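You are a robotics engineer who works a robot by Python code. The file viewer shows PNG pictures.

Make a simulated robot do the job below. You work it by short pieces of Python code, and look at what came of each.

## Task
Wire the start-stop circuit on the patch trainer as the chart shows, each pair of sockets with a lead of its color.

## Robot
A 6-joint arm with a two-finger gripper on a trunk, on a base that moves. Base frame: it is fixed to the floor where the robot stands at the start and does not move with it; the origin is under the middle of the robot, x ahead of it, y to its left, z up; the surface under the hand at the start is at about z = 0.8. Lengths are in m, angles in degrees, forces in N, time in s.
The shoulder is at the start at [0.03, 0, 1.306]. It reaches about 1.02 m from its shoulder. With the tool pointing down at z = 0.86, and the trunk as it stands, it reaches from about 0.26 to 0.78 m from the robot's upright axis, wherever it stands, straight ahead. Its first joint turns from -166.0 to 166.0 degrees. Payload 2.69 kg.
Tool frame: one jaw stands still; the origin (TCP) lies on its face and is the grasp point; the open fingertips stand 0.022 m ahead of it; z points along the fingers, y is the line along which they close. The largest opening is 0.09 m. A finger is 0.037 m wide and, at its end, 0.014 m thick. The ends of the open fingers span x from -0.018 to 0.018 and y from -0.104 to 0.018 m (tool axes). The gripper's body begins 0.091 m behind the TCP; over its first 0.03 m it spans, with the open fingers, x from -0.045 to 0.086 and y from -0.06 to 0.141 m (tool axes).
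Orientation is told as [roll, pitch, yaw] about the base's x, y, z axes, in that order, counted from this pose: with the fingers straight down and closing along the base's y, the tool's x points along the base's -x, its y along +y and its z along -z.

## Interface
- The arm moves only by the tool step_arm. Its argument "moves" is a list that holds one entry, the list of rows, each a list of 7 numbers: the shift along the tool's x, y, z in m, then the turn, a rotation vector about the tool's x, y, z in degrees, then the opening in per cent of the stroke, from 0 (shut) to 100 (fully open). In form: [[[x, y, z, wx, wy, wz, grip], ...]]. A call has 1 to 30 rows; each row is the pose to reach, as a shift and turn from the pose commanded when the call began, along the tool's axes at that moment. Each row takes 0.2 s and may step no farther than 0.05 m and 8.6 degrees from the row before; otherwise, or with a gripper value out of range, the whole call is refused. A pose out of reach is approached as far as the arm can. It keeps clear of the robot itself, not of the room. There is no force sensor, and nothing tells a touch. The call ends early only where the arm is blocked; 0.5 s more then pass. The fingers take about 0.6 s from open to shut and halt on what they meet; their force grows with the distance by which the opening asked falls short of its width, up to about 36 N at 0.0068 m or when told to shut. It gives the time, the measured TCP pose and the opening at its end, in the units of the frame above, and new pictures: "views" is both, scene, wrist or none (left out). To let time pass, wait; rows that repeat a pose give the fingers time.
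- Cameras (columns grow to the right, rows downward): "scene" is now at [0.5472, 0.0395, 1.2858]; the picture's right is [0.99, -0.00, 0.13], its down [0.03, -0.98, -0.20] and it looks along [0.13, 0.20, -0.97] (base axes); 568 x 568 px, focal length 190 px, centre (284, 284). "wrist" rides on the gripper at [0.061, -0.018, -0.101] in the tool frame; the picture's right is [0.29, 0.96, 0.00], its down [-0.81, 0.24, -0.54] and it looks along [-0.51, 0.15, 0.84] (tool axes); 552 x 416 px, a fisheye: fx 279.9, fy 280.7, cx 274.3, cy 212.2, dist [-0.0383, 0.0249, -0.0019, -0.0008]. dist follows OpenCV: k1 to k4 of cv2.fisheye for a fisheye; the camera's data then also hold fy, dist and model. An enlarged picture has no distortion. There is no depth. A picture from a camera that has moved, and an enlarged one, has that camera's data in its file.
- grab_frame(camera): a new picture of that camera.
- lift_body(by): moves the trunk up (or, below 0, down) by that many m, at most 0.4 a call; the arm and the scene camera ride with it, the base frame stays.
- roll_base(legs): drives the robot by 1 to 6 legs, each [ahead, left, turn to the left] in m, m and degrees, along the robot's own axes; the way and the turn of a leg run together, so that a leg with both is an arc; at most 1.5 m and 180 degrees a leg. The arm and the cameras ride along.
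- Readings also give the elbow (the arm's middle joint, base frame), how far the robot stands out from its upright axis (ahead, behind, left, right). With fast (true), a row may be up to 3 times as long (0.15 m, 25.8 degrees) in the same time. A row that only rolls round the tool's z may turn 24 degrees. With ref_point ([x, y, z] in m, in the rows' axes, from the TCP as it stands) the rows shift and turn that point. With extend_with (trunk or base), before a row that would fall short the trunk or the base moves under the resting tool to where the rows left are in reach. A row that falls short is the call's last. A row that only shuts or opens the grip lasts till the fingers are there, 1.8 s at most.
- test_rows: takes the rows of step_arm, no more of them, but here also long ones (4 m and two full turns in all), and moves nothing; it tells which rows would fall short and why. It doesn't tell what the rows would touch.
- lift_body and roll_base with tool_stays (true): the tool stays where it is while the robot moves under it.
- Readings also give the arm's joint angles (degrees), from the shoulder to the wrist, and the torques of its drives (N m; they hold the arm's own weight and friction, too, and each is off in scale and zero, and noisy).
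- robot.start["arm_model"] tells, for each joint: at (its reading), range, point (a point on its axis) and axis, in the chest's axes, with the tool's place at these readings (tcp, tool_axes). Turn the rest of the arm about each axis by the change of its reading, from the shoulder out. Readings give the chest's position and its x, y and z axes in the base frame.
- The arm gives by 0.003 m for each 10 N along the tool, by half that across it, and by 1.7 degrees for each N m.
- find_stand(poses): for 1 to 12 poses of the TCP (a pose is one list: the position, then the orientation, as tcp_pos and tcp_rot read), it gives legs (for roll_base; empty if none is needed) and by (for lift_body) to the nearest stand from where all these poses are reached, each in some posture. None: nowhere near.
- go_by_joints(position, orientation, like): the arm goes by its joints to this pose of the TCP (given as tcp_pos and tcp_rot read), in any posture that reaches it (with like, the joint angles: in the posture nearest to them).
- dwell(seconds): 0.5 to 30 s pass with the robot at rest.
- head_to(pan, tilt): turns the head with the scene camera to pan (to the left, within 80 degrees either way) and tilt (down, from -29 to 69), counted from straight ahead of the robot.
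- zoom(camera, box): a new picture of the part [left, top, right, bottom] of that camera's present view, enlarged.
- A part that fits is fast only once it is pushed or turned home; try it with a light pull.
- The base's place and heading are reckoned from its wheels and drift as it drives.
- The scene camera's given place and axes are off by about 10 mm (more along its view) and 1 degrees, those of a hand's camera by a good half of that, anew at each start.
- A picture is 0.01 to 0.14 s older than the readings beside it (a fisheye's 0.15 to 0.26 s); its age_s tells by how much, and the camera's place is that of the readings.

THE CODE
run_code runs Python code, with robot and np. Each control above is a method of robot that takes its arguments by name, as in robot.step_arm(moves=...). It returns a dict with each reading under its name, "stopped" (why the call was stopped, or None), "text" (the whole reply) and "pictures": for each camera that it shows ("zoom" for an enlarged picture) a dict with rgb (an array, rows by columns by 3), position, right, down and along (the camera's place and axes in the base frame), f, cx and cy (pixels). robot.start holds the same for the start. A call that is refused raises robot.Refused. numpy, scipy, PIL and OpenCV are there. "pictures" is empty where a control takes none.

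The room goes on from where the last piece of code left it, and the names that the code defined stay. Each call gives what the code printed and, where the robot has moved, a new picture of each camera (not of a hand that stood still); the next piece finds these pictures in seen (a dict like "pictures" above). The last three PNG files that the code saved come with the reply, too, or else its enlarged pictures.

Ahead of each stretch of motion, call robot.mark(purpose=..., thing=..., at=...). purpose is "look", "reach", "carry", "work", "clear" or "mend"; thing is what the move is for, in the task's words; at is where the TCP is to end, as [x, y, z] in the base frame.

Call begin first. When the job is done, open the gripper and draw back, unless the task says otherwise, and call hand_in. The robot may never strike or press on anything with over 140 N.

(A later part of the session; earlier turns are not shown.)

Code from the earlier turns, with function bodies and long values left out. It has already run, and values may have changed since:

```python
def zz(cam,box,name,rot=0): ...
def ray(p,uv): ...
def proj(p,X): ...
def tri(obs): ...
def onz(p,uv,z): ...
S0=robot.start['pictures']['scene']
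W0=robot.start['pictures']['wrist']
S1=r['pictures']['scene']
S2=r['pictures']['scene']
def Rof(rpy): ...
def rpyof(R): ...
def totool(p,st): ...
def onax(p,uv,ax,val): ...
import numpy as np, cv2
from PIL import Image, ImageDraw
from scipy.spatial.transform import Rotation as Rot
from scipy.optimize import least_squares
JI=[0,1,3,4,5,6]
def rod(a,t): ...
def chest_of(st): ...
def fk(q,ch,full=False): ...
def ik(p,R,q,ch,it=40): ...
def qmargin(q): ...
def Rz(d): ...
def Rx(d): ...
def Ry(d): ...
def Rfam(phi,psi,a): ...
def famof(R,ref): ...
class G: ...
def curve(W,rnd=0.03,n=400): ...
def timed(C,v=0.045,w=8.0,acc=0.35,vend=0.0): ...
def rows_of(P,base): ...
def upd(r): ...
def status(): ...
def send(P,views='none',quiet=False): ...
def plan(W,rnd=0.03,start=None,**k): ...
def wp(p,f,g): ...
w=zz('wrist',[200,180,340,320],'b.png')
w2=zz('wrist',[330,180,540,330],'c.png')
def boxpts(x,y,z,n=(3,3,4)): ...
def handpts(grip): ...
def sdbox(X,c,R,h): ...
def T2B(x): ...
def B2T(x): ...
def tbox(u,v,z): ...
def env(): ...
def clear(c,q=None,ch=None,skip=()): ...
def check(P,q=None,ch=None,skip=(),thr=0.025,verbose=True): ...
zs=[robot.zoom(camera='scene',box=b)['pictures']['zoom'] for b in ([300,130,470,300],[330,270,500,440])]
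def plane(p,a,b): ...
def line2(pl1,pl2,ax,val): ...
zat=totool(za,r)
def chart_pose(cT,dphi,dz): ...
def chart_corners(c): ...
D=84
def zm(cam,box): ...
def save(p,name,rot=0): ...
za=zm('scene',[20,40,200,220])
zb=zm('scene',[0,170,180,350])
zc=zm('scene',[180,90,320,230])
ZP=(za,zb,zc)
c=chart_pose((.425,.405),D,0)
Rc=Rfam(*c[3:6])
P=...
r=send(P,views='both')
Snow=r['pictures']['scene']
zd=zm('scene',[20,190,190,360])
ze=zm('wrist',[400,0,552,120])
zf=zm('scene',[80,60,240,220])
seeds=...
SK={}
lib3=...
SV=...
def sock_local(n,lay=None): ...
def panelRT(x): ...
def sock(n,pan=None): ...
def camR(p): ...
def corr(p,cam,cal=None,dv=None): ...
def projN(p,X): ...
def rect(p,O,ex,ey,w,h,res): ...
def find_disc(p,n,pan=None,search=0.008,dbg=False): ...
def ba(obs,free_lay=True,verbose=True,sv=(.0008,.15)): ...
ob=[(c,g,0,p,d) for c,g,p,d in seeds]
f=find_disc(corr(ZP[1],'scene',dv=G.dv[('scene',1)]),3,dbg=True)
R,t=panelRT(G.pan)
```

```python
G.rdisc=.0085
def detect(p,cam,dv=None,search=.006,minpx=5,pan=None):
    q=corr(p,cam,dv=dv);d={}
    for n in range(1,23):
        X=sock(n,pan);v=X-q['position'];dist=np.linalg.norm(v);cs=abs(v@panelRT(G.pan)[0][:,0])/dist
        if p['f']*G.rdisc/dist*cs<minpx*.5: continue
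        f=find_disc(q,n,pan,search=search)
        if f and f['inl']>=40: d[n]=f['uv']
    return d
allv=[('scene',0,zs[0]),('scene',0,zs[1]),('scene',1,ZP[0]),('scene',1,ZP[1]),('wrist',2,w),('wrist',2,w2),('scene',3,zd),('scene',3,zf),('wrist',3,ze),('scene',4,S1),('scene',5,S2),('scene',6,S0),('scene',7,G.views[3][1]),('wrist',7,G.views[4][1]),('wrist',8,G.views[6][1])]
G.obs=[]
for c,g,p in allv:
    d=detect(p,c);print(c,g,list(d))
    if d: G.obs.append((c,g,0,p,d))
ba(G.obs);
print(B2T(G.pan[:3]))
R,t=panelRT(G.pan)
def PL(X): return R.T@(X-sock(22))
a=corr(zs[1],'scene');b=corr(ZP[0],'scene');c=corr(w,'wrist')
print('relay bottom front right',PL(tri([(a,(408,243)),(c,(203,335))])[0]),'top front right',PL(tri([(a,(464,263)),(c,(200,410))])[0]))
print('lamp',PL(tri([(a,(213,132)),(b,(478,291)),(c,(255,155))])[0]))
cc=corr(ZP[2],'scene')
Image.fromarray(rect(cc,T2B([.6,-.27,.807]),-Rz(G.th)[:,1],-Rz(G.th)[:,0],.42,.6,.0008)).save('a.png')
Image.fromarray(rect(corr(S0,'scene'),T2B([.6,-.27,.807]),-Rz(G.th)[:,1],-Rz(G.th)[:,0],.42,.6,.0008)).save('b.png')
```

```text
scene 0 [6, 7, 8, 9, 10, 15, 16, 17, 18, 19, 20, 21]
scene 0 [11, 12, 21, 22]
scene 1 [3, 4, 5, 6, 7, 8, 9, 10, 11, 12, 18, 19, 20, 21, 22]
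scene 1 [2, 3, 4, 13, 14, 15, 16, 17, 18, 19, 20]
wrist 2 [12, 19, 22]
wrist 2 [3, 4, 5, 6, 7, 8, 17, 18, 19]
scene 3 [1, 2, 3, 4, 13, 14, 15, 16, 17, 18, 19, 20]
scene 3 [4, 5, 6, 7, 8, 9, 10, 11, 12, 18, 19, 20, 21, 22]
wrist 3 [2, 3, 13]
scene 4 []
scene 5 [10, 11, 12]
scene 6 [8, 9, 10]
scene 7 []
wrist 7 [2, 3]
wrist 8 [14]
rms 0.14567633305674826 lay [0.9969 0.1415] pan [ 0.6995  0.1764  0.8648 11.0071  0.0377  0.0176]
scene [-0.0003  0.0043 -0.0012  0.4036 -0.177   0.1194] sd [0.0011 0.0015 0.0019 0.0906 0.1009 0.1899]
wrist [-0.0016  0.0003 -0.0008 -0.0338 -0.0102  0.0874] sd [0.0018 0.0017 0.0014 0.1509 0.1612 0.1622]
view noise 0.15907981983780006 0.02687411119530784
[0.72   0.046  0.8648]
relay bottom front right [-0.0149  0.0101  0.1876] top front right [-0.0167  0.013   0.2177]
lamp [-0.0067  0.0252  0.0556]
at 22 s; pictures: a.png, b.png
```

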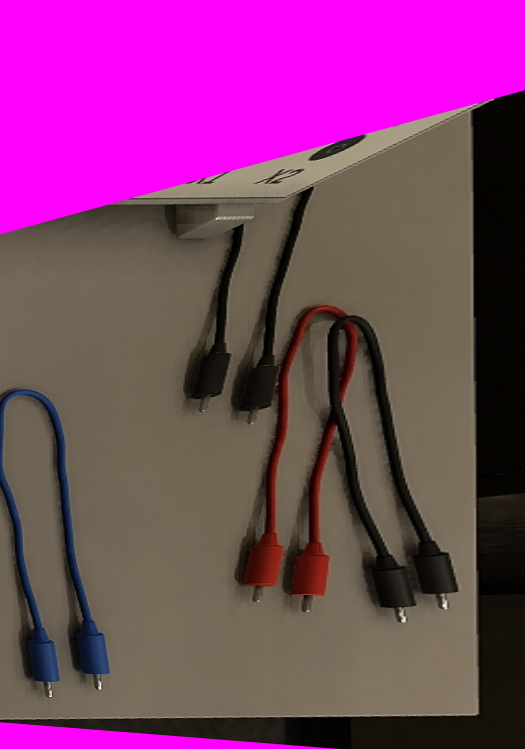

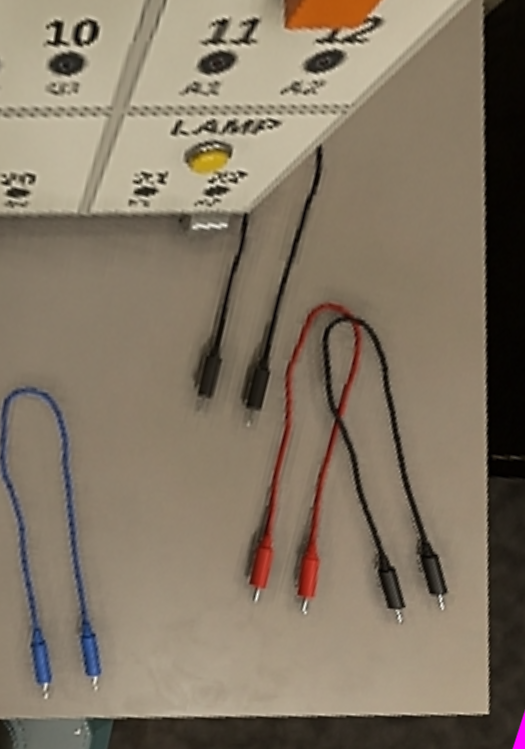

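```python
zq=dict(zat);zq['position']=np.array([0.0618,-0.0197,-0.1012])
for yy in(-.004,-.005):
    print([onax(zq,uv,1,yy) for uv in[(305,195),(262,335)]])
print('fixed pad',[onax(zq,uv,1,0) for uv in[(340,150),(362,395),(280,545)]])
for yy in(-.0207,-.0222):
    zq['position'][1]=yy;print(yy,[onax(zq,uv,1,0) for uv in[(340,150),(362,395),(280,545)]],[onax(zq,uv,1,-.004) for uv in[(305,195),(262,335)]])
G.th=11.0;G.up=B2T(G.pan[:3])[0];print(B2T(sock(1)),B2T(sock(22)))
G.pv=(B2T(sock(22))[1]-.04,B2T(sock(1))[1]+.04)
G.extra={};G.chart=(B2T(chart_pose((.425,.405),D,0)[:3]*0+T2B([0,0,0]))*0+np.array([.42,.458,1.056]),90.3)
lib4=r'''
RP=.007;LB=.0325;LP=.0125
def grasp_pose(front,phi,a,grip,gap=.004,lead=.003,hz=.0012):
    "front: centre of the barrel's front face (base); phi: pin heading (base); the fingertip's lowest corner ends hz over the table"
    R=Rfam(phi,0,a);p=Rz(phi)[:,0]
    C2=R@np.array([.018,0,.022]);C1=R@np.array([-.018,0,.022])
    t=np.array(front,float)+R[:,1]*(RP+gap)-p*(lead+C2@p);t[2]=G.zt+hz-C1[2]
    return wp(t,(phi,0,a),grip)
def nominal_hold(a,lead=.003):
    p=np.array([np.sin(np.radians(a)),0,np.cos(np.radians(a))]);up=np.array([p[2],0,-p[0]])
    f=np.array([-.018,-RP,.022])+up*(RP-.0012)+p*(lead+.036*p[0])
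    return f,p
def insert_pose(n,hold,psi,depth,grip=0,wrap=None):
    "depth: barrel front this far from the panel"
    f,p=hold;Rp,_=panelRT(G.pan);nrm=Rp[:,0]
    a=np.degrees(np.arctan2(p[0],p[2]));R=Rfam(G.pan[3],psi,a)
    v=R@p;ax=np.cross(v,nrm);R=Rot.from_rotvec(ax/max(np.linalg.norm(ax),1e-12)*np.arcsin(min(1,np.linalg.norm(ax)))).as_matrix()@R
    fam=famof(R,(G.pan[3]+(wrap or 0),psi,a))
    return wp(sock(n)-nrm*depth-R@f,fam,grip)
def chest_at(u,v,z,head=None):
    return (np.r_[T2B([u,v,0])[:2],z],Rz(G.th if head is None else head))
def best_ik(c,ch,seeds=None):
    out=[];R=Rfam(*c[3:6]);w=ch[1].T@(c[:3]-R[:,2]*.238-ch[0]);j1=-np.degrees(np.arctan2(w[1],w[0]))
    for s in seeds or [(0,70,0),(120,40,0),(-120,40,0),(0,-30,150),(0,-30,-150),(60,60,90),(-60,60,-90)]:
        q,e=ik(c[:3],R,[j1,45,0,95,*s],ch,it=60);q=(q+180)%360-180
        if e<1e-3 and not any(np.abs(q-o).max()<2 for o in out): out.append(q)
    return out
'''
open('/workdir/lib4.py','w').write(lib4);exec(lib4)
PLG={'blue a':(.354,-.095,186),'blue b':(.360,-.136,186),'red a':(.43,-.267,171),'red b':(.422,-.305,171),'blk a':(.414,-.378,195),'blk b':(.425,-.412,195)}
for stand in[(0,0,1.306),(0,-.1,1.2),(0,-.42,1.25),(0,.0,1.15)]:
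    ch=chest_at(*stand);print('stand',stand)
    for k,(u,v,ph) in PLG.items():
        c=grasp_pose(T2B([u,v,.807]),ph+G.th,32,30);qs=[q for q in best_ik(c,ch) if q[5]>0]
        cl=clear(c,skip=('table',));m=min(cl,key=cl.get)
        print('  ',k,[np.round(q[JI]) for q in qs],m,round(cl[m],3))
    for n in(22,20,19,12,9,15):
        c=insert_pose(n,nominal_hold(32),0,0.0);qs=[q for q in best_ik(c,ch) if q[5]>0]
        print('  ',n,[np.round(q[JI]) for q in qs])
```

```text
[array([ 0.0178, -0.004 , -0.0025]), array([-0.0063, -0.004 , -0.0078])]
[array([ 0.0206, -0.005 , -0.0088]), array([-0.002 , -0.005 , -0.0137])]
fixed pad [array([0.0241, 0.    , 0.0039]), array([ 0.0206,  0.    , -0.0503]), array([-0.0076,  0.    , -0.047 ])]
-0.0207 [array([0.0222, 0.    , 0.0093]), array([ 0.0185,  0.    , -0.0478]), array([-0.0111,  0.    , -0.0443])] [array([ 0.015 , -0.004 ,  0.0038]), array([-0.0107, -0.004 , -0.0018])]
-0.0222 [array([0.0193, 0.    , 0.0173]), array([ 0.0153,  0.    , -0.0439]), array([-0.0164,  0.    , -0.0402])] [array([ 0.0108, -0.004 ,  0.0132]), array([-0.0172, -0.004 ,  0.0071])]
[0.7204 0.2988 1.0064] [ 0.7204 -0.2195  0.8647]
stand (0, 0, 1.306)
   blue a [array([  6.,  86.,  76., -11.,  76.,  -4.])] ('rear', 'panel') 0.071
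   blue b [array([ 10.,  87.,  73., -14.,  77.,  -6.])] ('rear', 'panel') 0.065
   red a [array([ 25., 110.,  15., -14., 112., -14.]), array([ 25., 113.,   8., -15., 115., -15.])] ('rear', 'panel') 0.002
   red b [] ('head', 'panel') 0.029
   blk a [array([ 27., 101.,  34., -35.,  94., -28.]), array([ 27., 123., -11., -38., 113., -42.])] ('rear', 'panel') 0.032
   blk b [] ('rear', 'panel') 0.045
   22 [array([ 26.,  75.,  93., 150.,  48.,   7.])]
   20 [array([ 11.,  74., 102., 169.,  54.,   1.])]
   19 [array([  6.,  74., 103., 174.,  54.,   0.])]
   12 [array([ 26.,  57., 105., 146.,  42.,  12.])]
   9 [array([  8.,  54., 114., 170.,  46.,   2.])]
   15 [array([ -18.,   74.,   99., -160.,   51.,   -3.])]
stand (0, -0.1, 1.2)
   blue a [array([-4., 71., 89., -2., 78., -1.])] ('rear', 'panel') 0.071
   blue b [array([ 0., 72., 88., -5., 78., -2.])] ('rear', 'panel') 0.065
   red a [array([17., 81., 62., -7., 95., -5.])] ('rear', 'panel') 0.002
   red b [array([ 20.,  81.,  61., -10.,  95.,  -7.])] ('head', 'panel') 0.029
   blk a [array([ 19.,  78.,  68., -28.,  87., -18.])] ('rear', 'panel') 0.032
   blk b [array([ 21.,  81.,  62., -30.,  90., -21.])] ('rear', 'panel') 0.045
   22 [array([ 15.,  60., 110., 162.,  48.,   4.])]
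   20 [array([  -2.,   59.,  113., -178.,   50.,   -0.])]
   19 [array([  -6.,   59.,  112., -173.,   49.,   -1.])]
   12 [array([ 15.,  41., 116., 157.,  36.,  10.])]
   9 [array([  -4.,   40.,  119., -174.,   37.,   -2.])]
   15 [array([ -29.,   62.,  101., -144.,   43.,  -12.])]
stand (0, -0.42, 1.25)
   blue a [array([-33.,  88.,  55.,  23.,  92.,  16.])] ('rear', 'panel') 0.071
   blue b [array([-30.,  86.,  61.,  20.,  89.,  13.])] ('rear', 'panel') 0.065
   red a [array([-11.,  86.,  61.,  17.,  90.,  11.])] ('rear', 'panel') 0.002
   red b [array([-8., 84., 65., 14., 88.,  9.])] ('head', 'panel') 0.029
   blk a [array([-10.,  83.,  69.,  -4.,  86.,  -2.])] ('rear', 'panel') 0.032
   blk b [array([-7., 83., 68., -7., 87., -4.])] ('rear', 'panel') 0.045
   22 [array([ -23.,   67.,  102., -154.,   48.,   -6.])]
   20 [array([ -36.,   71.,   88., -132.,   42.,  -18.])]
   19 [array([ -39.,   73.,   83., -125.,   41.,  -24.])]
   12 [array([ -23.,   49.,  111., -149.,   39.,  -12.])]
   9 [array([ -37.,   55.,   94., -120.,   37.,  -32.])]
   15 [array([-51.,  93.,  32., -78.,  42., -72.])]
stand (0, 0.0, 1.15)
   blue a [array([  6.,  65.,  93., -10.,  80.,  -5.])] ('rear', 'panel') 0.071
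   blue b [array([ 10.,  66.,  90., -14.,  81.,  -7.])] ('rear', 'panel') 0.065
   red a [array([ 25.,  79.,  56., -14., 102., -11.])] ('rear', 'panel') 0.002
   red b [array([ 28.,  81.,  52., -16., 104., -14.])] ('head', 'panel') 0.029
   blk a [array([ 27.,  77.,  62., -34.,  92., -26.]), array([ 27., 125., -38., -49., 132., -63.])] ('rear', 'panel') 0.032
   blk b [array([ 29.,  81.,  52., -36.,  95., -31.]), array([ 29., 120., -29., -48., 127., -61.])] ('rear', 'panel') 0.045
   22 [array([ 26.,  55., 106., 145.,  41.,  13.])]
   20 [array([ 11.,  52., 114., 167.,  45.,   3.])]
   19 [array([  6.,  52., 115., 173.,  46.,   2.])]
   12 [array([ 26.,  38., 110., 133.,  31.,  27.])]
   9 [array([  8.,  34., 119., 166.,  31.,   8.])]
   15 [array([ -18.,   53.,  112., -157.,   43.,   -7.])]
at 22 s; pictures: none, as the robot has not moved
```

```python
za=zm('wrist',[130,120,270,260]);zb=zm('wrist',[240,150,340,250]);
def bright(p,g=.55): return (255*(p['rgb']/255.)**g).astype(np.uint8)
Image.fromarray(bright(za)).resize((828,828),Image.LANCZOS).save('a.png');Image.fromarray(bright(zb)).save('b.png')
zc=zm('scene',[230,460,338,568]);Image.fromarray(bright(zc)).save('c.png')
FZ=(totool(za,G.st),totool(zb,G.st),totool(corr(zc,'scene'),G.st))
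for p in FZ: print(p['position'],p['f'])
```

```text
[ 0.0591 -0.0172 -0.1011] 945.1
[ 0.0591 -0.0172 -0.1011] 1493.3
[ 0.0003  0.1055 -0.0584] 1001.1
at 22 s; pictures: a.png, b.png, c.png
```

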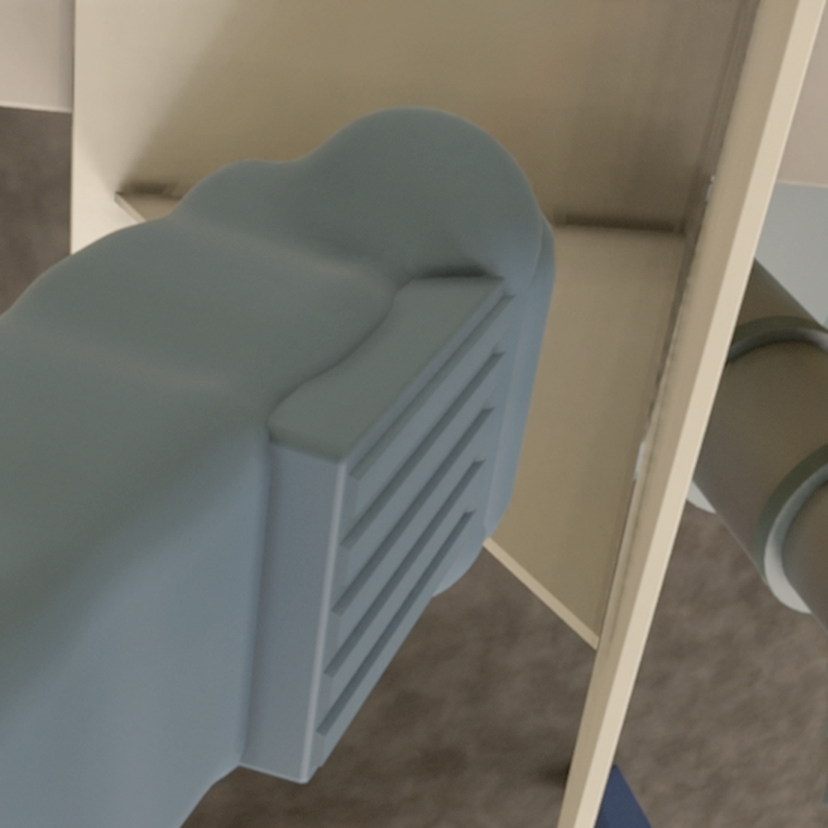

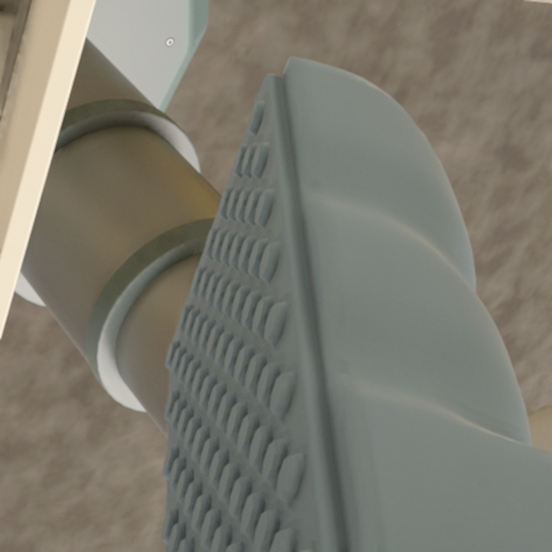

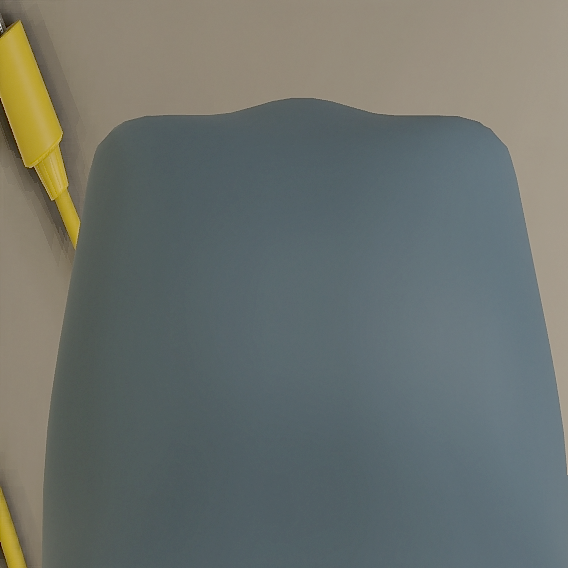

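```python
G.obs_finger=None
g=grasp_pose(T2B([.354,-.095,.807]),186+G.th,35,25)
def hover(g,up=.04,back=.012):
    h=g.copy();h[:3]+=np.array([0,0,up])-Rz(g[3])[:,0]*back;return h
h=hover(g);DZ=.156
h2=h.copy();h2[2]+=DZ
m1=wp(T2B([.42,.30,1.15]),(320,-20,80),30)
P=plan([m1,h2],rnd=.06)
Q=check(P,thr=.06)[0];print(np.round(Q[::4][:,JI]))
ch2=(G.ch[0]-[0,0,DZ],G.ch[1]);check([h,g],q=Q[-1],ch=ch2,thr=.06);
print(robot.test_rows(moves=[rows_of(P[:30],G.cmd)])['text'])
```

```text
rows 24 ikerr 0.0000 margin 28 maxdq 7 qend [ -5.  59.  96. -10.  80.  -5.] min elbow 61 min|j6| 59
  near: mov/chart 37@2, fix/chart 54@0
[[ -67.   58.   61.  -16.   87. -117.]
 [ -58.   44.   86.  -11.   72.  -95.]
 [ -49.   36.  103.  -12.   62.  -69.]
 [ -41.   38.  110.  -16.   60.  -42.]
 [ -29.   44.  109.  -16.   65.  -23.]
 [ -13.   54.  101.  -12.   74.  -10.]]
rows 2 ikerr 0.0000 margin 35 maxdq 4 qend [ -5.  63.  96. -10.  76.  -5.] min elbow 96 min|j6| 76
  near: fix/table 1@1, mov/table 1@1, head/table 34@1, body/table 44@1, rear/table 60@1
every row is in reach
at 22 s; pictures: scene, wrist
```

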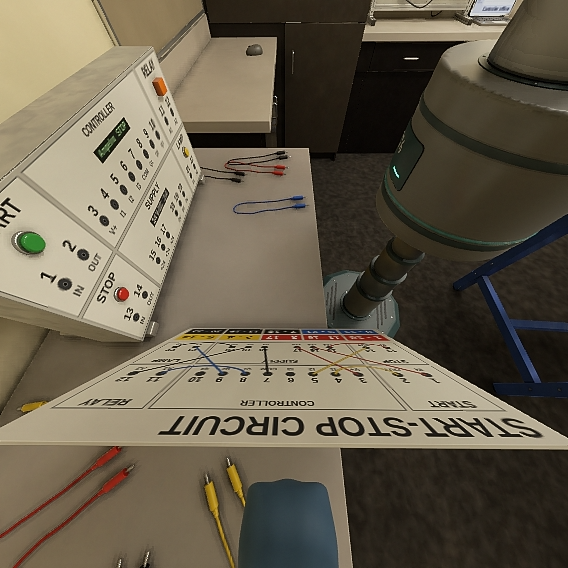

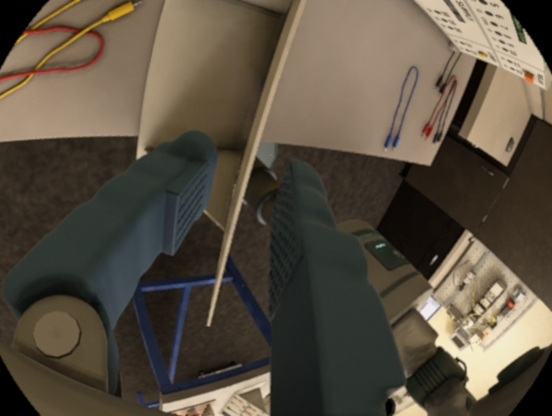

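```python
ZL=[zm('scene',[0,380,188,568]),zm('scene',[100,400,268,568])]
robot.mark(purpose='reach',thing='blue lead, first plug',at=[float(x) for x in g[:3]])
send(P)
def lift(by,**k):
    z0=G.ch[0][2];r=robot.lift_body(by=float(by),**k);upd(r)
    if not k.get('tool_stays'): G.cmd[2]+=by
    print('trunk moved',G.ch[0][2]-z0);status();return r
r=lift(-DZ)
def look_at(cam,X,size):
    "zoom of about size (m) round the point X"
    if getattr(G,'fr_t',None)!=(G.st['time'],): G.fr={};G.fr_t=(G.st['time'],)
    if cam not in G.fr: G.fr[cam]=robot.grab_frame(camera=cam)['pictures'][cam]
    p=G.fr[cam];q=corr(p,cam);uv=projN(q,X)[0];d=np.array(X)-q['position'];dist=np.linalg.norm(d)
    Hh,Ww=p['rgb'].shape[:2]
    s=size/dist*p['f']/((d@q['along']/dist)**1.5 if cam=='scene' else 1);s=float(np.clip(s,92 if cam=='wrist' else 95,Hh))
    x0=np.clip(uv[0]-s/2,0,Ww-s);y0=np.clip(uv[1]-s/2,0,Hh-s)
    return zm(cam,[x0,y0,x0+s,y0+s])
X=T2B([.37,-.11,.807])
za=look_at('wrist',X,.1);zb=look_at('scene',X,.1);save(za,'a.png');save(zb,'b.png')
```

```text
t 27.3 tcp [ 0.4025 -0.0017  1.0257] err mm [-1.4  0.8  1.1] deg [0.11 0.03 0.24] open 0.023 q [ -6.  58.  97. -10.  79.  -5.] chest z 1.3059 stop None
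trunk moved -0.1552
t 29.8 tcp [ 0.4023 -0.0028  0.8705] err mm [-1.6 -0.3  1.9] deg [0.11 0.03 0.24] open 0.023 q [ -6.  58.  97. -10.  79.  -5.] chest z 1.1507 stop None
at 30 s; pictures: scene, wrist, a.png, b.png
```

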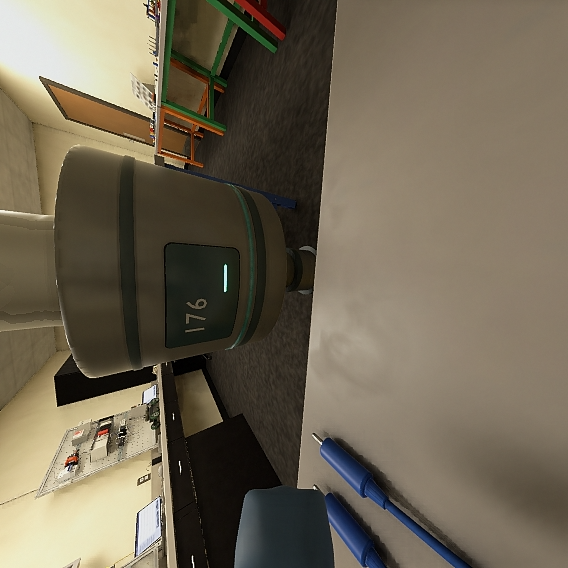

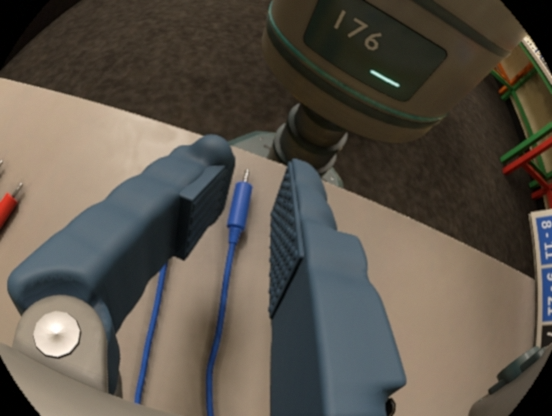

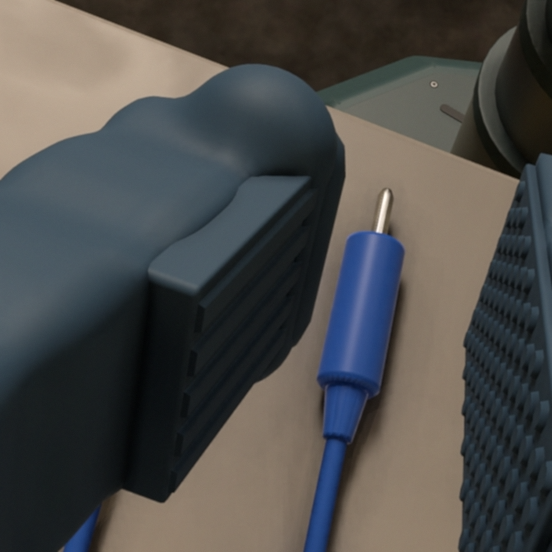

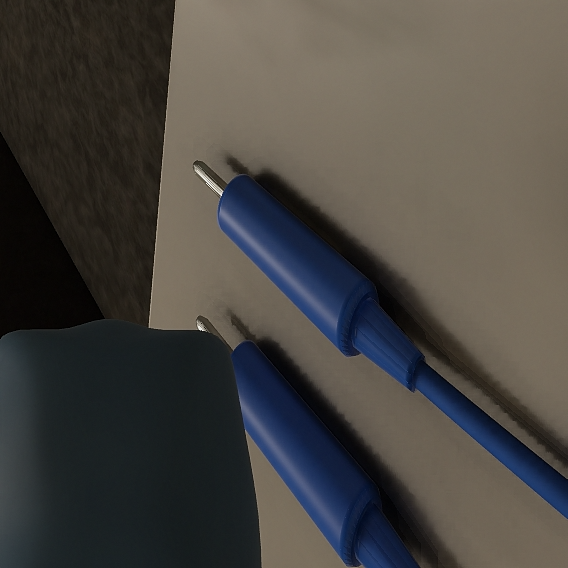

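```python
Ms=[totool(p,s) for c,p,s in G.views if c=='wrist']+[totool(W0,robot.start),totool(za,G.st),FZ[0]]
for m in Ms: print(m['position'],m['right'],m['along'])
Mp=np.mean([m['position'] for m in Ms],0);MR=Rot.from_matrix([camR(m) for m in Ms]).mean().as_matrix();print(Mp,MR.T)
G.Mp=Mp;G.MR=MR
def tool_from(pw):
    R=camR(pw)@G.MR.T;return np.array(pw['position'])-R@G.Mp,R
t,R=tool_from(za);print(t-G.cmd[:3],t-G.p,np.degrees(Rot.from_matrix(R@Rfam(*G.cmd[3:6]).T).as_rotvec()))
a=corr(za,'wrist');b=corr(zb,'scene')
for n,u1,u2 in[('tip',(387,189),(194,162)),('boot end',(339,437),(417,374))]:
    X,e=tri([(a,u1),(b,u2)]);print(n,B2T(X),e,R.T@(X-t))
print(B2T(onz(a,(387,189),.807)),B2T(onz(b,(194,162),.807)))
for u1,u2 in[((345,245),(404,250)),((319,378),(381,388))]: print(np.linalg.norm(onz(a,u1,.807)-onz(a,u2,.807)))
```

```text
[ 0.0604 -0.0178 -0.1005] [0.287  0.9579 0.0007] [-0.5133  0.1531  0.8444]
[ 0.0613 -0.0177 -0.0996] [0.2888 0.9574 0.0018] [-0.514   0.1536  0.8439]
[ 0.0609 -0.018  -0.1009] [0.2884 0.9575 0.0006] [-0.5157  0.1547  0.8427]
[ 0.063  -0.0185 -0.1004] [0.2896 0.9571 0.0002] [-0.5127  0.1549  0.8445]
[ 0.061  -0.0188 -0.101 ] [ 0.2868  0.958  -0.0013] [-0.5132  0.1547  0.8442]
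[ 0.0591 -0.0172 -0.1011] [0.2893 0.9573 0.0015] [-0.5141  0.154   0.8439]
[ 0.061  -0.018  -0.1006] [[ 0.2883  0.9575  0.0006]
 [-0.808   0.2436 -0.5365]
 [-0.5138  0.1542  0.8439]]
[-0.0011 -0.0009  0.0023] [ 0.0004 -0.0006  0.0004] [0.0717 0.0844 0.1056]
tip [ 0.3415 -0.1003  0.8067] [0.0007, 0.0007] [-0.0211 -0.0145  0.0818]
boot end [ 0.3966 -0.0925  0.8072] [0.0004, 0.0004] [-0.0525 -0.0125  0.036 ]
[ 0.3425 -0.1005  0.807 ] [ 0.3408 -0.1002  0.807 ]
0.012186057587648904
0.01207075771341558
at 30 s; pictures: none, as the robot has not moved
```

```python
lib5=r'''
RP=.006
def wrist_in_tool(cal):
    return corr({'position':G.Mp,'right':G.MR[:,0],'down':G.MR[:,1],'along':G.MR[:,2],'f':649.6,'cx':139.,'cy':191.},'wrist',cal)
def ba(obs,verbose=True,sv=(.0005,.08)):
    gs=sorted({(o[0],o[1]) for o in obs}|{(o[0],o[1]) for T in G.ties for o in T});sts=sorted({o[2] for o in obs});ns=len(sts)
    x0=np.r_[G.cal['scene'],G.cal['wrist'],G.lay,np.concatenate([G.pans[s] for s in sts]),np.zeros(6*len(gs))]
    def f(x):
        out=[x[:3]/.007,x[3:6]/.7,x[6:9]/.004,x[9:12]/.4,[(x[12]-1)/.005]]
        dv=x[14+6*ns:].reshape(-1,6);out+=[dv[:,:3].ravel()/sv[0],dv[:,3:].ravel()/sv[1]]
        for k in range(ns): out.append(x[14+6*k+4:14+6*k+6]/.15)
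        cc=lambda cam,g,p:corr(p,cam,x[:6] if cam=='scene' else x[6:12],dv[gs.index((cam,g))])
        for cam,g,s,p,d in obs:
            q=cc(cam,g,p);k=sts.index(s)
            R,t=panelRT(x[14+6*k:20+6*k]);X=np.array([t+R@sock_local(n,x[12:14]) for n in d])
            e=projN(q,X)-np.array(list(d.values()))
            dist=np.linalg.norm(X-q['position'],axis=1)
            out.append((e/(0.3+p['f']*.0001/dist)[:,None]).ravel())
        for T in G.ties:
            rs=[ray(cc(c,g,p),uv) for c,g,p,uv in T];n=np.cross(rs[0][1],rs[1][1]);out.append([(rs[0][0]-rs[1][0])@n/np.linalg.norm(n)/.0003])
        w=wrist_in_tool(x[6:12]);C=[onax(w,uv,1,0) for uv in[(178,74),(133,198),(203,297),(132,450)]]
        out.append([(C[0][0]+C[1][0])/.002,(C[2][0]+C[3][0])/.0015])
        return np.concatenate(out)
    r=least_squares(f,x0,loss='soft_l1',x_scale='jac');x=r.x
    G.cal={'scene':x[:6].copy(),'wrist':x[6:12].copy()};G.lay=x[12:14].copy()
    for k,s in enumerate(sts): G.pans[s]=x[14+6*k:20+6*k].copy()
    G.pan=G.pans[G.stand];G.dv={g:d for g,d in zip(gs,x[14+6*ns:].reshape(-1,6))}
    if verbose:
        sd=np.sqrt(np.diag(np.linalg.pinv(r.jac.T@r.jac)))
        print('rms',np.sqrt(np.mean(r.fun**2)),'lay',G.lay,'pan',G.pan)
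        print('scene',x[:6],'sd',sd[:6]);print('wrist',x[6:12],'sd',sd[6:12],wrist_in_tool(x[6:12])['position'])
        d=np.array(list(G.dv.values()));print('view noise',d[:,:3].std()*1000,d[:,3:].std())
    return r
def bright(p,g=.6): return (255*(p['rgb']/255.)**g).astype(np.uint8)
def plug_lines(q,f,d):
    "outline of a plug whose barrel front is f and pin direction d, as lists of 3D points"
    d=d/np.linalg.norm(d);v=f-q['position'];s=np.cross(d,v);s/=np.linalg.norm(s);n=np.cross(s,d)
    t=np.linspace(0,2*np.pi,25)[:,None];ring=lambda c,r:c+r*(np.cos(t)*s+np.sin(t)*n)
    L=[ring(f,RP),ring(f-d*LB,RP)]
    for k in(-1,1): L+=[np.array([f+k*RP*s,f-d*LB+k*RP*s]),np.array([f+k*.0018*s,f+d*(LP-.002)+k*.0018*s,f+d*LP])]
    return L
def overlay(q,L,col=(0,255,0),img=None,g=.6):
    im=np.ascontiguousarray(bright(q,g) if img is None else img)
    for l in L: cv2.polylines(im,[np.round(projN(q,l)*8).astype(np.int32)],False,col,1,cv2.LINE_AA,3)
    return im
def side(ims,name):
    h=max(i.shape[0] for i in ims);Image.fromarray(np.hstack([np.pad(i,((0,h-i.shape[0]),(0,0),(0,0))) for i in ims])).save(name)
'''
open('/workdir/lib5.py','w').write(lib5);exec(lib5)
G.ties=[[('wrist',10,za,(387,189)),('scene',10,zb,(194,162))],[('wrist',10,za,(339,437)),('scene',10,zb,(417,374))]]
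ba(G.obs)
a=corr(za,'wrist');b=corr(zb,'scene')
tip=tri([(a,(387,189)),(b,(194,162))]);be=tri([(a,(339,437)),(b,(417,374))]);print(tip,be)
d=tip[0]-be[0];d[2]=0;d/=np.linalg.norm(d);f=tip[0]-d*LP
print(np.degrees(np.arctan2(d[1],d[0]))%360)
w_=wrist_in_tool(G.cal['wrist']);print([onax(w_,uv,1,0) for uv in[(178,74),(133,198),(203,297),(132,450),(185,66)]])
side([overlay(a,plug_lines(a,f,d)),overlay(b,plug_lines(b,f,d))],'a.png')
```

```text
rms 0.2603454560645638 lay [1.0014 0.1422] pan [ 0.7008  0.1758  0.8619 11.0229  0.0212  0.0103]
scene [ 0.0002  0.0057 -0.0001  0.4053 -0.1904  0.0982] sd [0.0006 0.0006 0.0011 0.0513 0.0576 0.1131]
wrist [-0.0035 -0.0008 -0.0004 -0.0287  0.0183  0.1164] sd [0.0003 0.001  0.0008 0.1089 0.1047 0.0981] [ 0.0608 -0.0215 -0.1005]
view noise 0.18641031324638696 0.026808040442456126
(array([ 0.3538, -0.0356,  0.8053]), [0.0005, 0.0005]) (array([ 0.4066, -0.0172,  0.8058]), [0.0001, 0.0001])
199.11393285210804
[array([0.0159, 0.    , 0.0197]), array([-0.0155,  0.    ,  0.0212]), array([ 0.0146,  0.    , -0.044 ]), array([-0.0144,  0.    , -0.0441]), array([0.0194, 0.    , 0.0155])]
at 30 s; pictures: a.png
```

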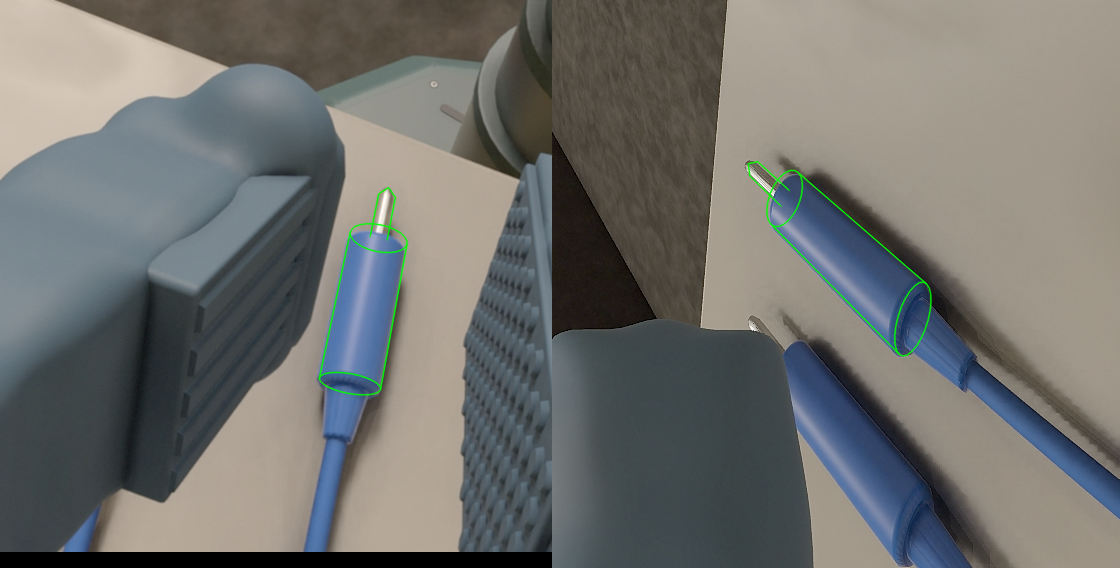

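```python
LP=.014;LB=.031
def actual():
    if getattr(G,'fr_t',None)!=(G.st['time'],): G.fr={};G.fr_t=(G.st['time'],)
    if 'wrist' not in G.fr: G.fr['wrist']=robot.grab_frame(camera='wrist')['pictures']['wrist']
    t,R=tool_from(G.fr['wrist']);G.off=t-G.cmd[:3];G.roff=R@Rfam(*G.cmd[3:6]).T
    print('true-cmd mm',np.round(G.off*1000,1),'deg',np.round(np.degrees(Rot.from_matrix(G.roff).as_rotvec()),2))
    return t,R
actual()
f=tip[0]-d*LP;phi=199.1
g=grasp_pose(f,phi,30,24,gap=.003,lead=.002,hz=.0005);g[:3]-=G.off
u=g.copy();u[2]+=.018
P=plan([u,g],rnd=.008,v=.015);check(P)
r=send(P);t,R=actual();print(r['joint torques'])
za=look_at('wrist',f,.07);zb=look_at('scene',f,.07)
a=corr(za,'wrist');b=corr(zb,'scene')
side([overlay(a,plug_lines(a,f,d)),overlay(b,plug_lines(b,f,d))],'a.png')
print('C1 z',(t+R@[-.018,0,.022])[2])
```

```text
true-cmd mm [-1.1 -0.9  2.3] deg [0.07 0.08 0.11]
rows 6 ikerr 0.0000 margin 34 maxdq 2 qend [ -6.  66.  92. -12.  81.  -5.] min elbow 92 min|j6| 80
  near: fix/table -2@5, mov/table -2@5, head/table 19@5
t 31.2 tcp [ 0.3922 -0.0107  0.8263] err mm [-1.4  1.   1.5] deg [ 0.14  0.05 -0.06] open 0.0215 q [ -6.  65.  94. -12.  80.  -5.] chest z 1.1506 stop None
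true-cmd mm [-2.  -0.2  2.5] deg [ 0.24  0.01 -0.02]
[0.08, -29.77, -0.74, -4.95, 0.02, 1.42, -0.06]
C1 z 0.8007218228164658
at 31 s; pictures: scene, wrist, a.png
```

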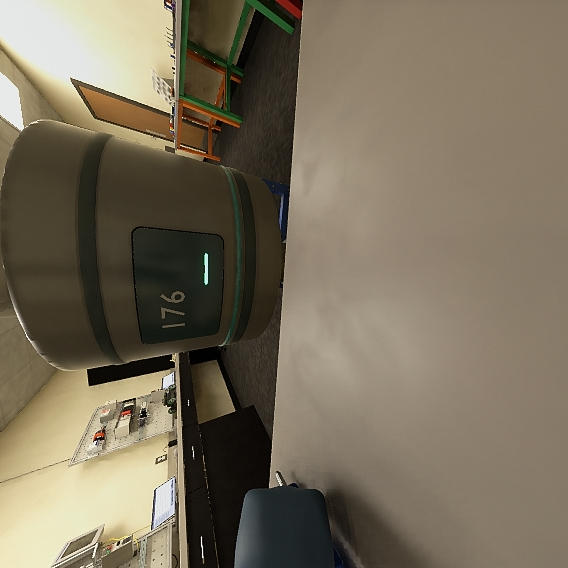

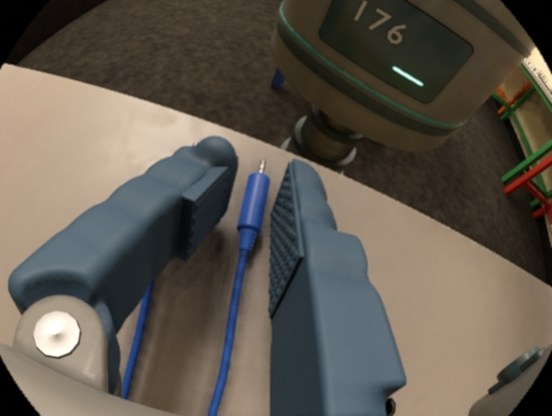

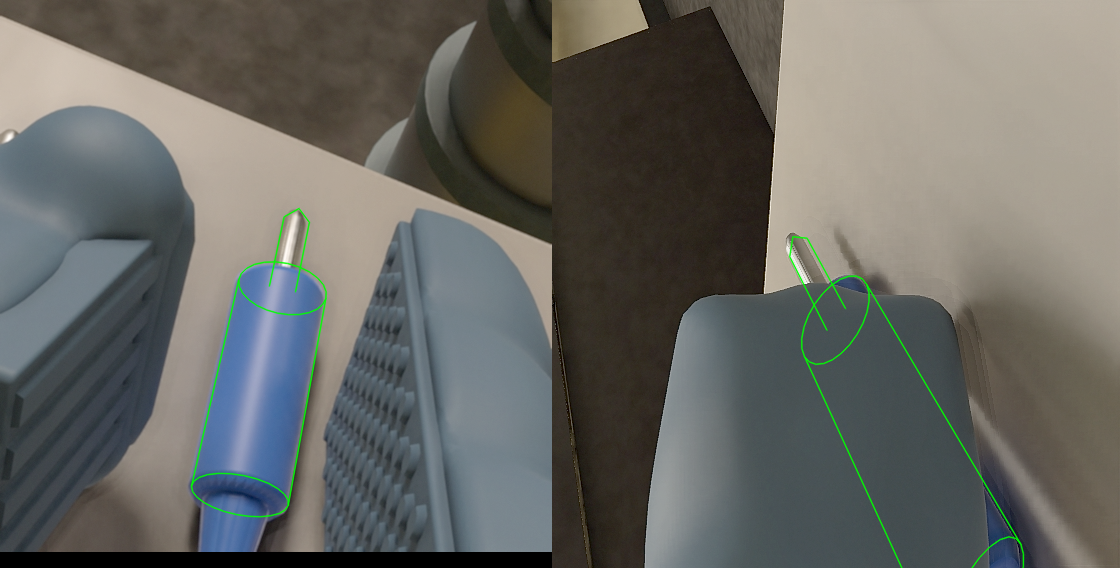

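```python
print(G.st['joint torques'])
c=G.cmd.copy();c[:3]+=np.array([0,0,-.0018])-Rfam(*c[3:6])[:,1]*.002
c1=c.copy();c1[6]=19;c2=c.copy();c2[6]=0
r=send([c1,c2]);t,R=actual();print(r['joint torques'])
za=look_at('wrist',f,.07);zb=look_at('scene',f,.07)
a=corr(za,'wrist');b=corr(zb,'scene')
side([overlay(a,plug_lines(a,f,d)),overlay(b,plug_lines(b,f,d))],'a.png')
print('C1 z',(t+R@[-.018,0,.022])[2])
```

```text
[0.08, -29.77, -0.74, -4.95, 0.02, 1.42, -0.06]
t 31.9 tcp [ 0.393  -0.0137  0.8229] err mm [-1.2 -0.1 -0.1] deg [ 0.26 -0.12 -0.25] open 0.0097 q [ -6.  66.  93. -12.  80.  -5.] chest z 1.1506 stop None
true-cmd mm [-1.5  0.1  0.8] deg [ 0.12  0.05 -0.13]
[0.26, -28.81, -0.41, -4.51, -0.09, 1.17, -0.02]
C1 z 0.7971810072508867
at 32 s; pictures: scene, wrist, a.png
```

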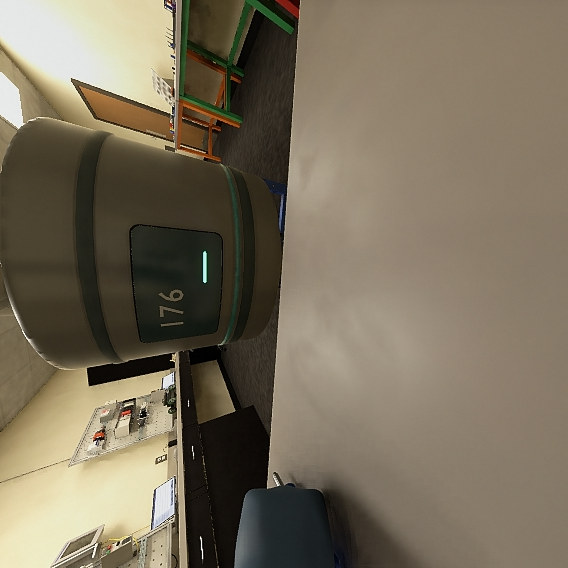

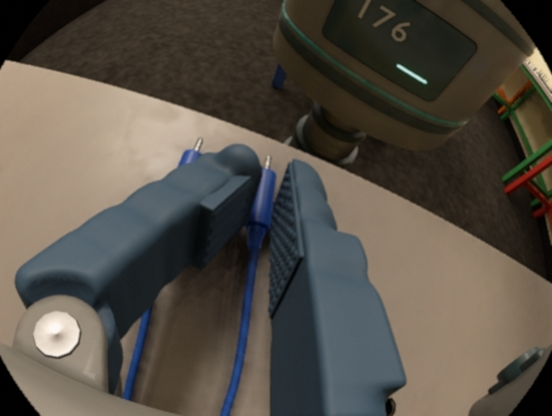

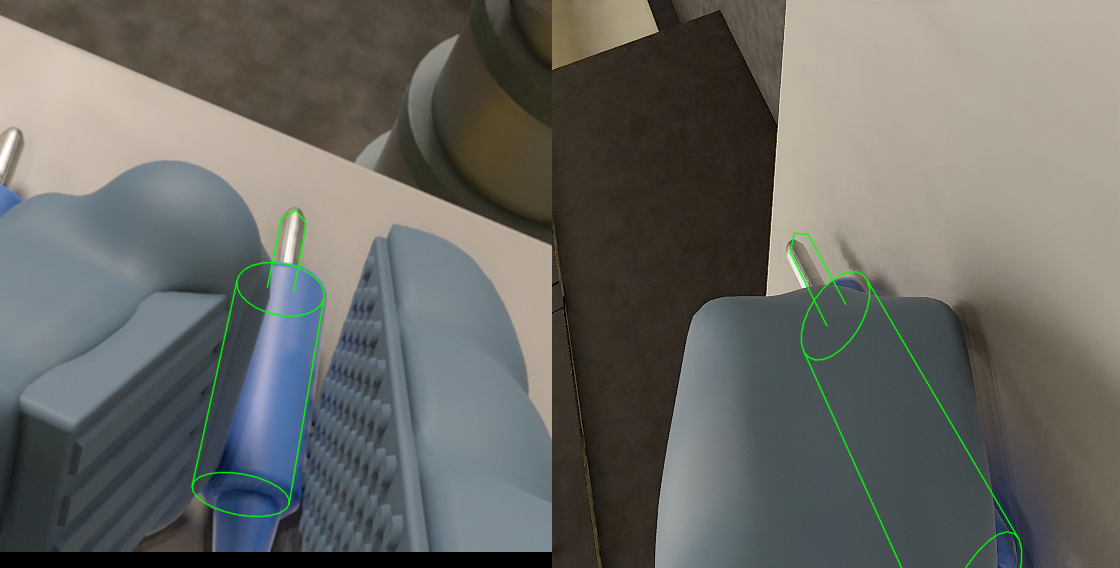

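```python
lib6=r'''
LP=.014;LB=.031
def fit_hold(za,zb,tw,ts,rw,bs=None,init=None,dv=None):
    "tw,ts: pin tip in wrist and scene zoom; rw: centre of the barrel's rear end in the wrist zoom; bs: a point on the pin's axis in the scene zoom"
    a=corr(za,'wrist');b=corr(zb,'scene');t,R=tool_from(za)
    f0,p0=init or nominal_hold(30)
    def un(x):
        p=np.array([np.sin(x[3])*np.cos(x[4]),np.sin(x[4]),np.cos(x[3])*np.cos(x[4])]);return x[:3],p
    def res(x):
        f,p=un(x);F=t+R@f;d=R@p
        o=[projN(a,F+d*LP)[0]-tw,projN(b,F+d*LP)[0]-ts,(projN(a,F-d*LB)[0]-rw)*.6]
        if bs is not None:
            A,B=projN(b,np.array([F+d*LP,F]));n=np.array([-(B-A)[1],(B-A)[0]]);o.append([(np.array(bs)-A)@n/np.linalg.norm(n)])
        return np.concatenate(o)
    r=least_squares(res,np.r_[f0,np.arctan2(p0[0],p0[2]),np.arcsin(p0[1])],x_scale='jac');f,p=un(r.x)
    print('hold f mm',np.round(f*1000,1),'alpha %.1f yaw %.1f'%tuple(np.degrees(r.x[3:])),'res',np.round(r.fun,1))
    return f,p
def show_hold(za,zb,hold,name='a.png',n=None):
    t,R=tool_from(za);ims=[]
    for z,c in((za,'wrist'),(zb,'scene')):
        q=corr(z,c);im=overlay(q,plug_lines(q,t+R@hold[0],R@hold[1])) if hold is not None else np.ascontiguousarray(bright(q))
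        if n is not None:
            Rp,_=panelRT(G.pan);tt=np.linspace(0,2*np.pi,33)[:,None]
            im=overlay(q,[sock(n)+r_*(np.cos(tt)*Rp[:,1]+np.sin(tt)*Rp[:,2]) for r_ in(G.rdisc,)],(255,0,255),im)
        ims.append(im)
    side(ims,name)
def actual(v=True):
    if getattr(G,'fr_t',None)!=(G.st['time'],): G.fr={};G.fr_t=(G.st['time'],)
    if 'wrist' not in G.fr: G.fr['wrist']=robot.grab_frame(camera='wrist')['pictures']['wrist']
    t,R=tool_from(G.fr['wrist']);G.off=t-G.cmd[:3];G.roff=R@Rfam(*G.cmd[3:6]).T
    if v: print('true-cmd mm',np.round(G.off*1000,1),'deg',np.round(np.degrees(Rot.from_matrix(G.roff).as_rotvec()),2))
    return t,R
def TW(u,v,z,phi,psi,a,g): return wp(T2B([u,v,z]),(phi+G.th,psi,a),g)
'''
open('/workdir/lib6.py','w').write(lib6);exec(lib6)
hold=fit_hold(za,zb,(296,208),(238,241),(253,497),(256,289))
show_hold(za,zb,hold)
s=insert_pose(21,hold,0,.035);print(s,B2T(s[:3]))
s2=insert_pose(21,hold,0,.08);s2[2]+=.01
c=G.cmd.copy();c[2]+=.06
P=plan([c,TW(.44,-.08,.915,100,0,32,0),s2,s],rnd=.05)
Q=check(P,thr=.05)[0];print(np.round(Q[::4][:,JI]))
```

```text
hold f mm [ 0.2 -7.9 33.5] alpha 28.3 yaw -1.8 res [ 0.4  0.5 -1.8  1.4  0.1 -1.3  2.2]
[ 0.6788 -0.0499  0.8776  9.2518 -0.001  28.2875  0.    ] [ 0.6568 -0.1785  0.8776]
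rows 27 ikerr 0.0000 margin 6 maxdq 12 qend [ 11.  54. 117. 158.  54.   4.] min elbow 92 min|j6| 54
  near: fix/table 10@0, mov/table 10@0, head/table 30@0, mov/panel 35@26, fix/panel 36@26, body/table 43@0
[[ -5.  65.  93. -12.  82.  -5.]
 [  4.  59.  92.   4.  88.   2.]
 [ 14.  57.  96.  23.  84.  12.]
 [ 22.  52. 106.  44.  74.  18.]
 [ 27.  51. 113.  69.  64.  18.]
 [ 25.  50. 121. 106.  58.   9.]
 [ 14.  52. 122. 151.  57.   3.]]
at 32 s; pictures: a.png
```

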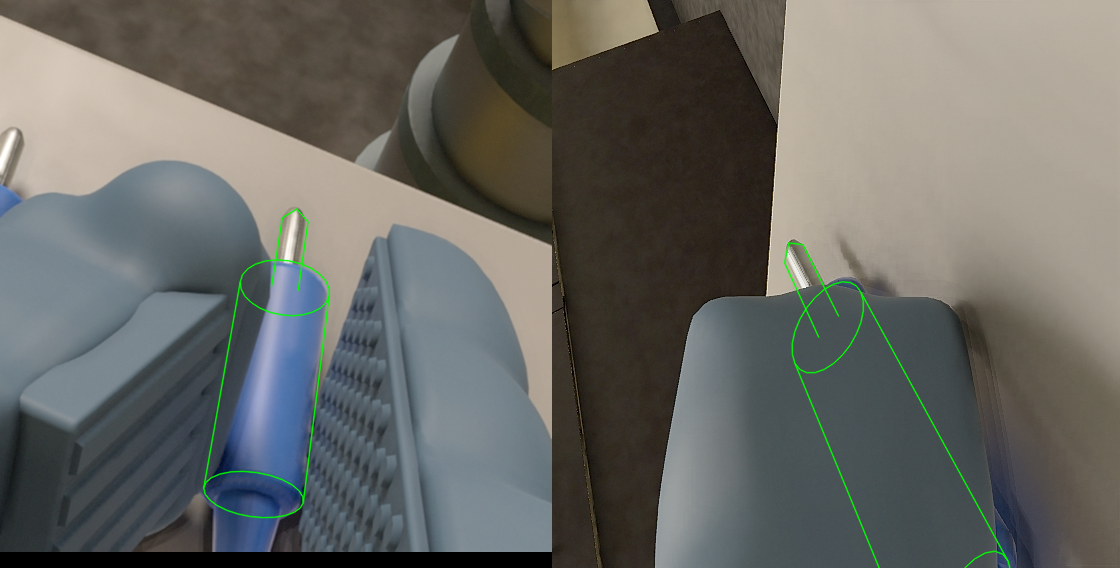

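```python
psi=8;n=21
s=insert_pose(n,hold,psi,.03);s2=insert_pose(n,hold,psi,.08);s2[2]+=.01
P=plan([c,TW(.44,-.08,.915,100,0,32,0),s2,s],rnd=.05)
Q=check(P,thr=.03)[0]
robot.mark(purpose='carry',thing='blue lead, plug for socket 21',at=[float(x) for x in insert_pose(n,hold,psi,0)[:3]])
r=send(P);t,R=actual();print(r['joint torques'])
def hold_zooms(hold,t,R,size=.075):
    X=t+R@(hold[0]+hold[1]*.004)
    return look_at('wrist',X,size),look_at('scene',X+R@hold[1]*.012,size*.8)
za,zb=hold_zooms(hold,t,R)
show_hold(za,zb,hold,n=n)
```

```text
rows 27 ikerr 0.0000 margin 13 maxdq 11 qend [ 13.  55. 115. 151.  53.  15.] min elbow 92 min|j6| 53
  near: fix/table 10@0, mov/table 10@0
t 39.6 tcp [ 0.681  -0.0508  0.8774] err mm [-3.1  0.2  1. ] deg [-0.01 -0.14 -0.07] open 0.0097 q [ 12.  54. 116. 151.  53.  14.] chest z 1.1503 stop None
true-cmd mm [-2.7  1.   2. ] deg [ 0.08 -0.18 -0.06]
[0.44, -28.14, -0.76, -5.48, 0.21, 1.5, 0.03]
at 40 s; pictures: scene, wrist, a.png
```

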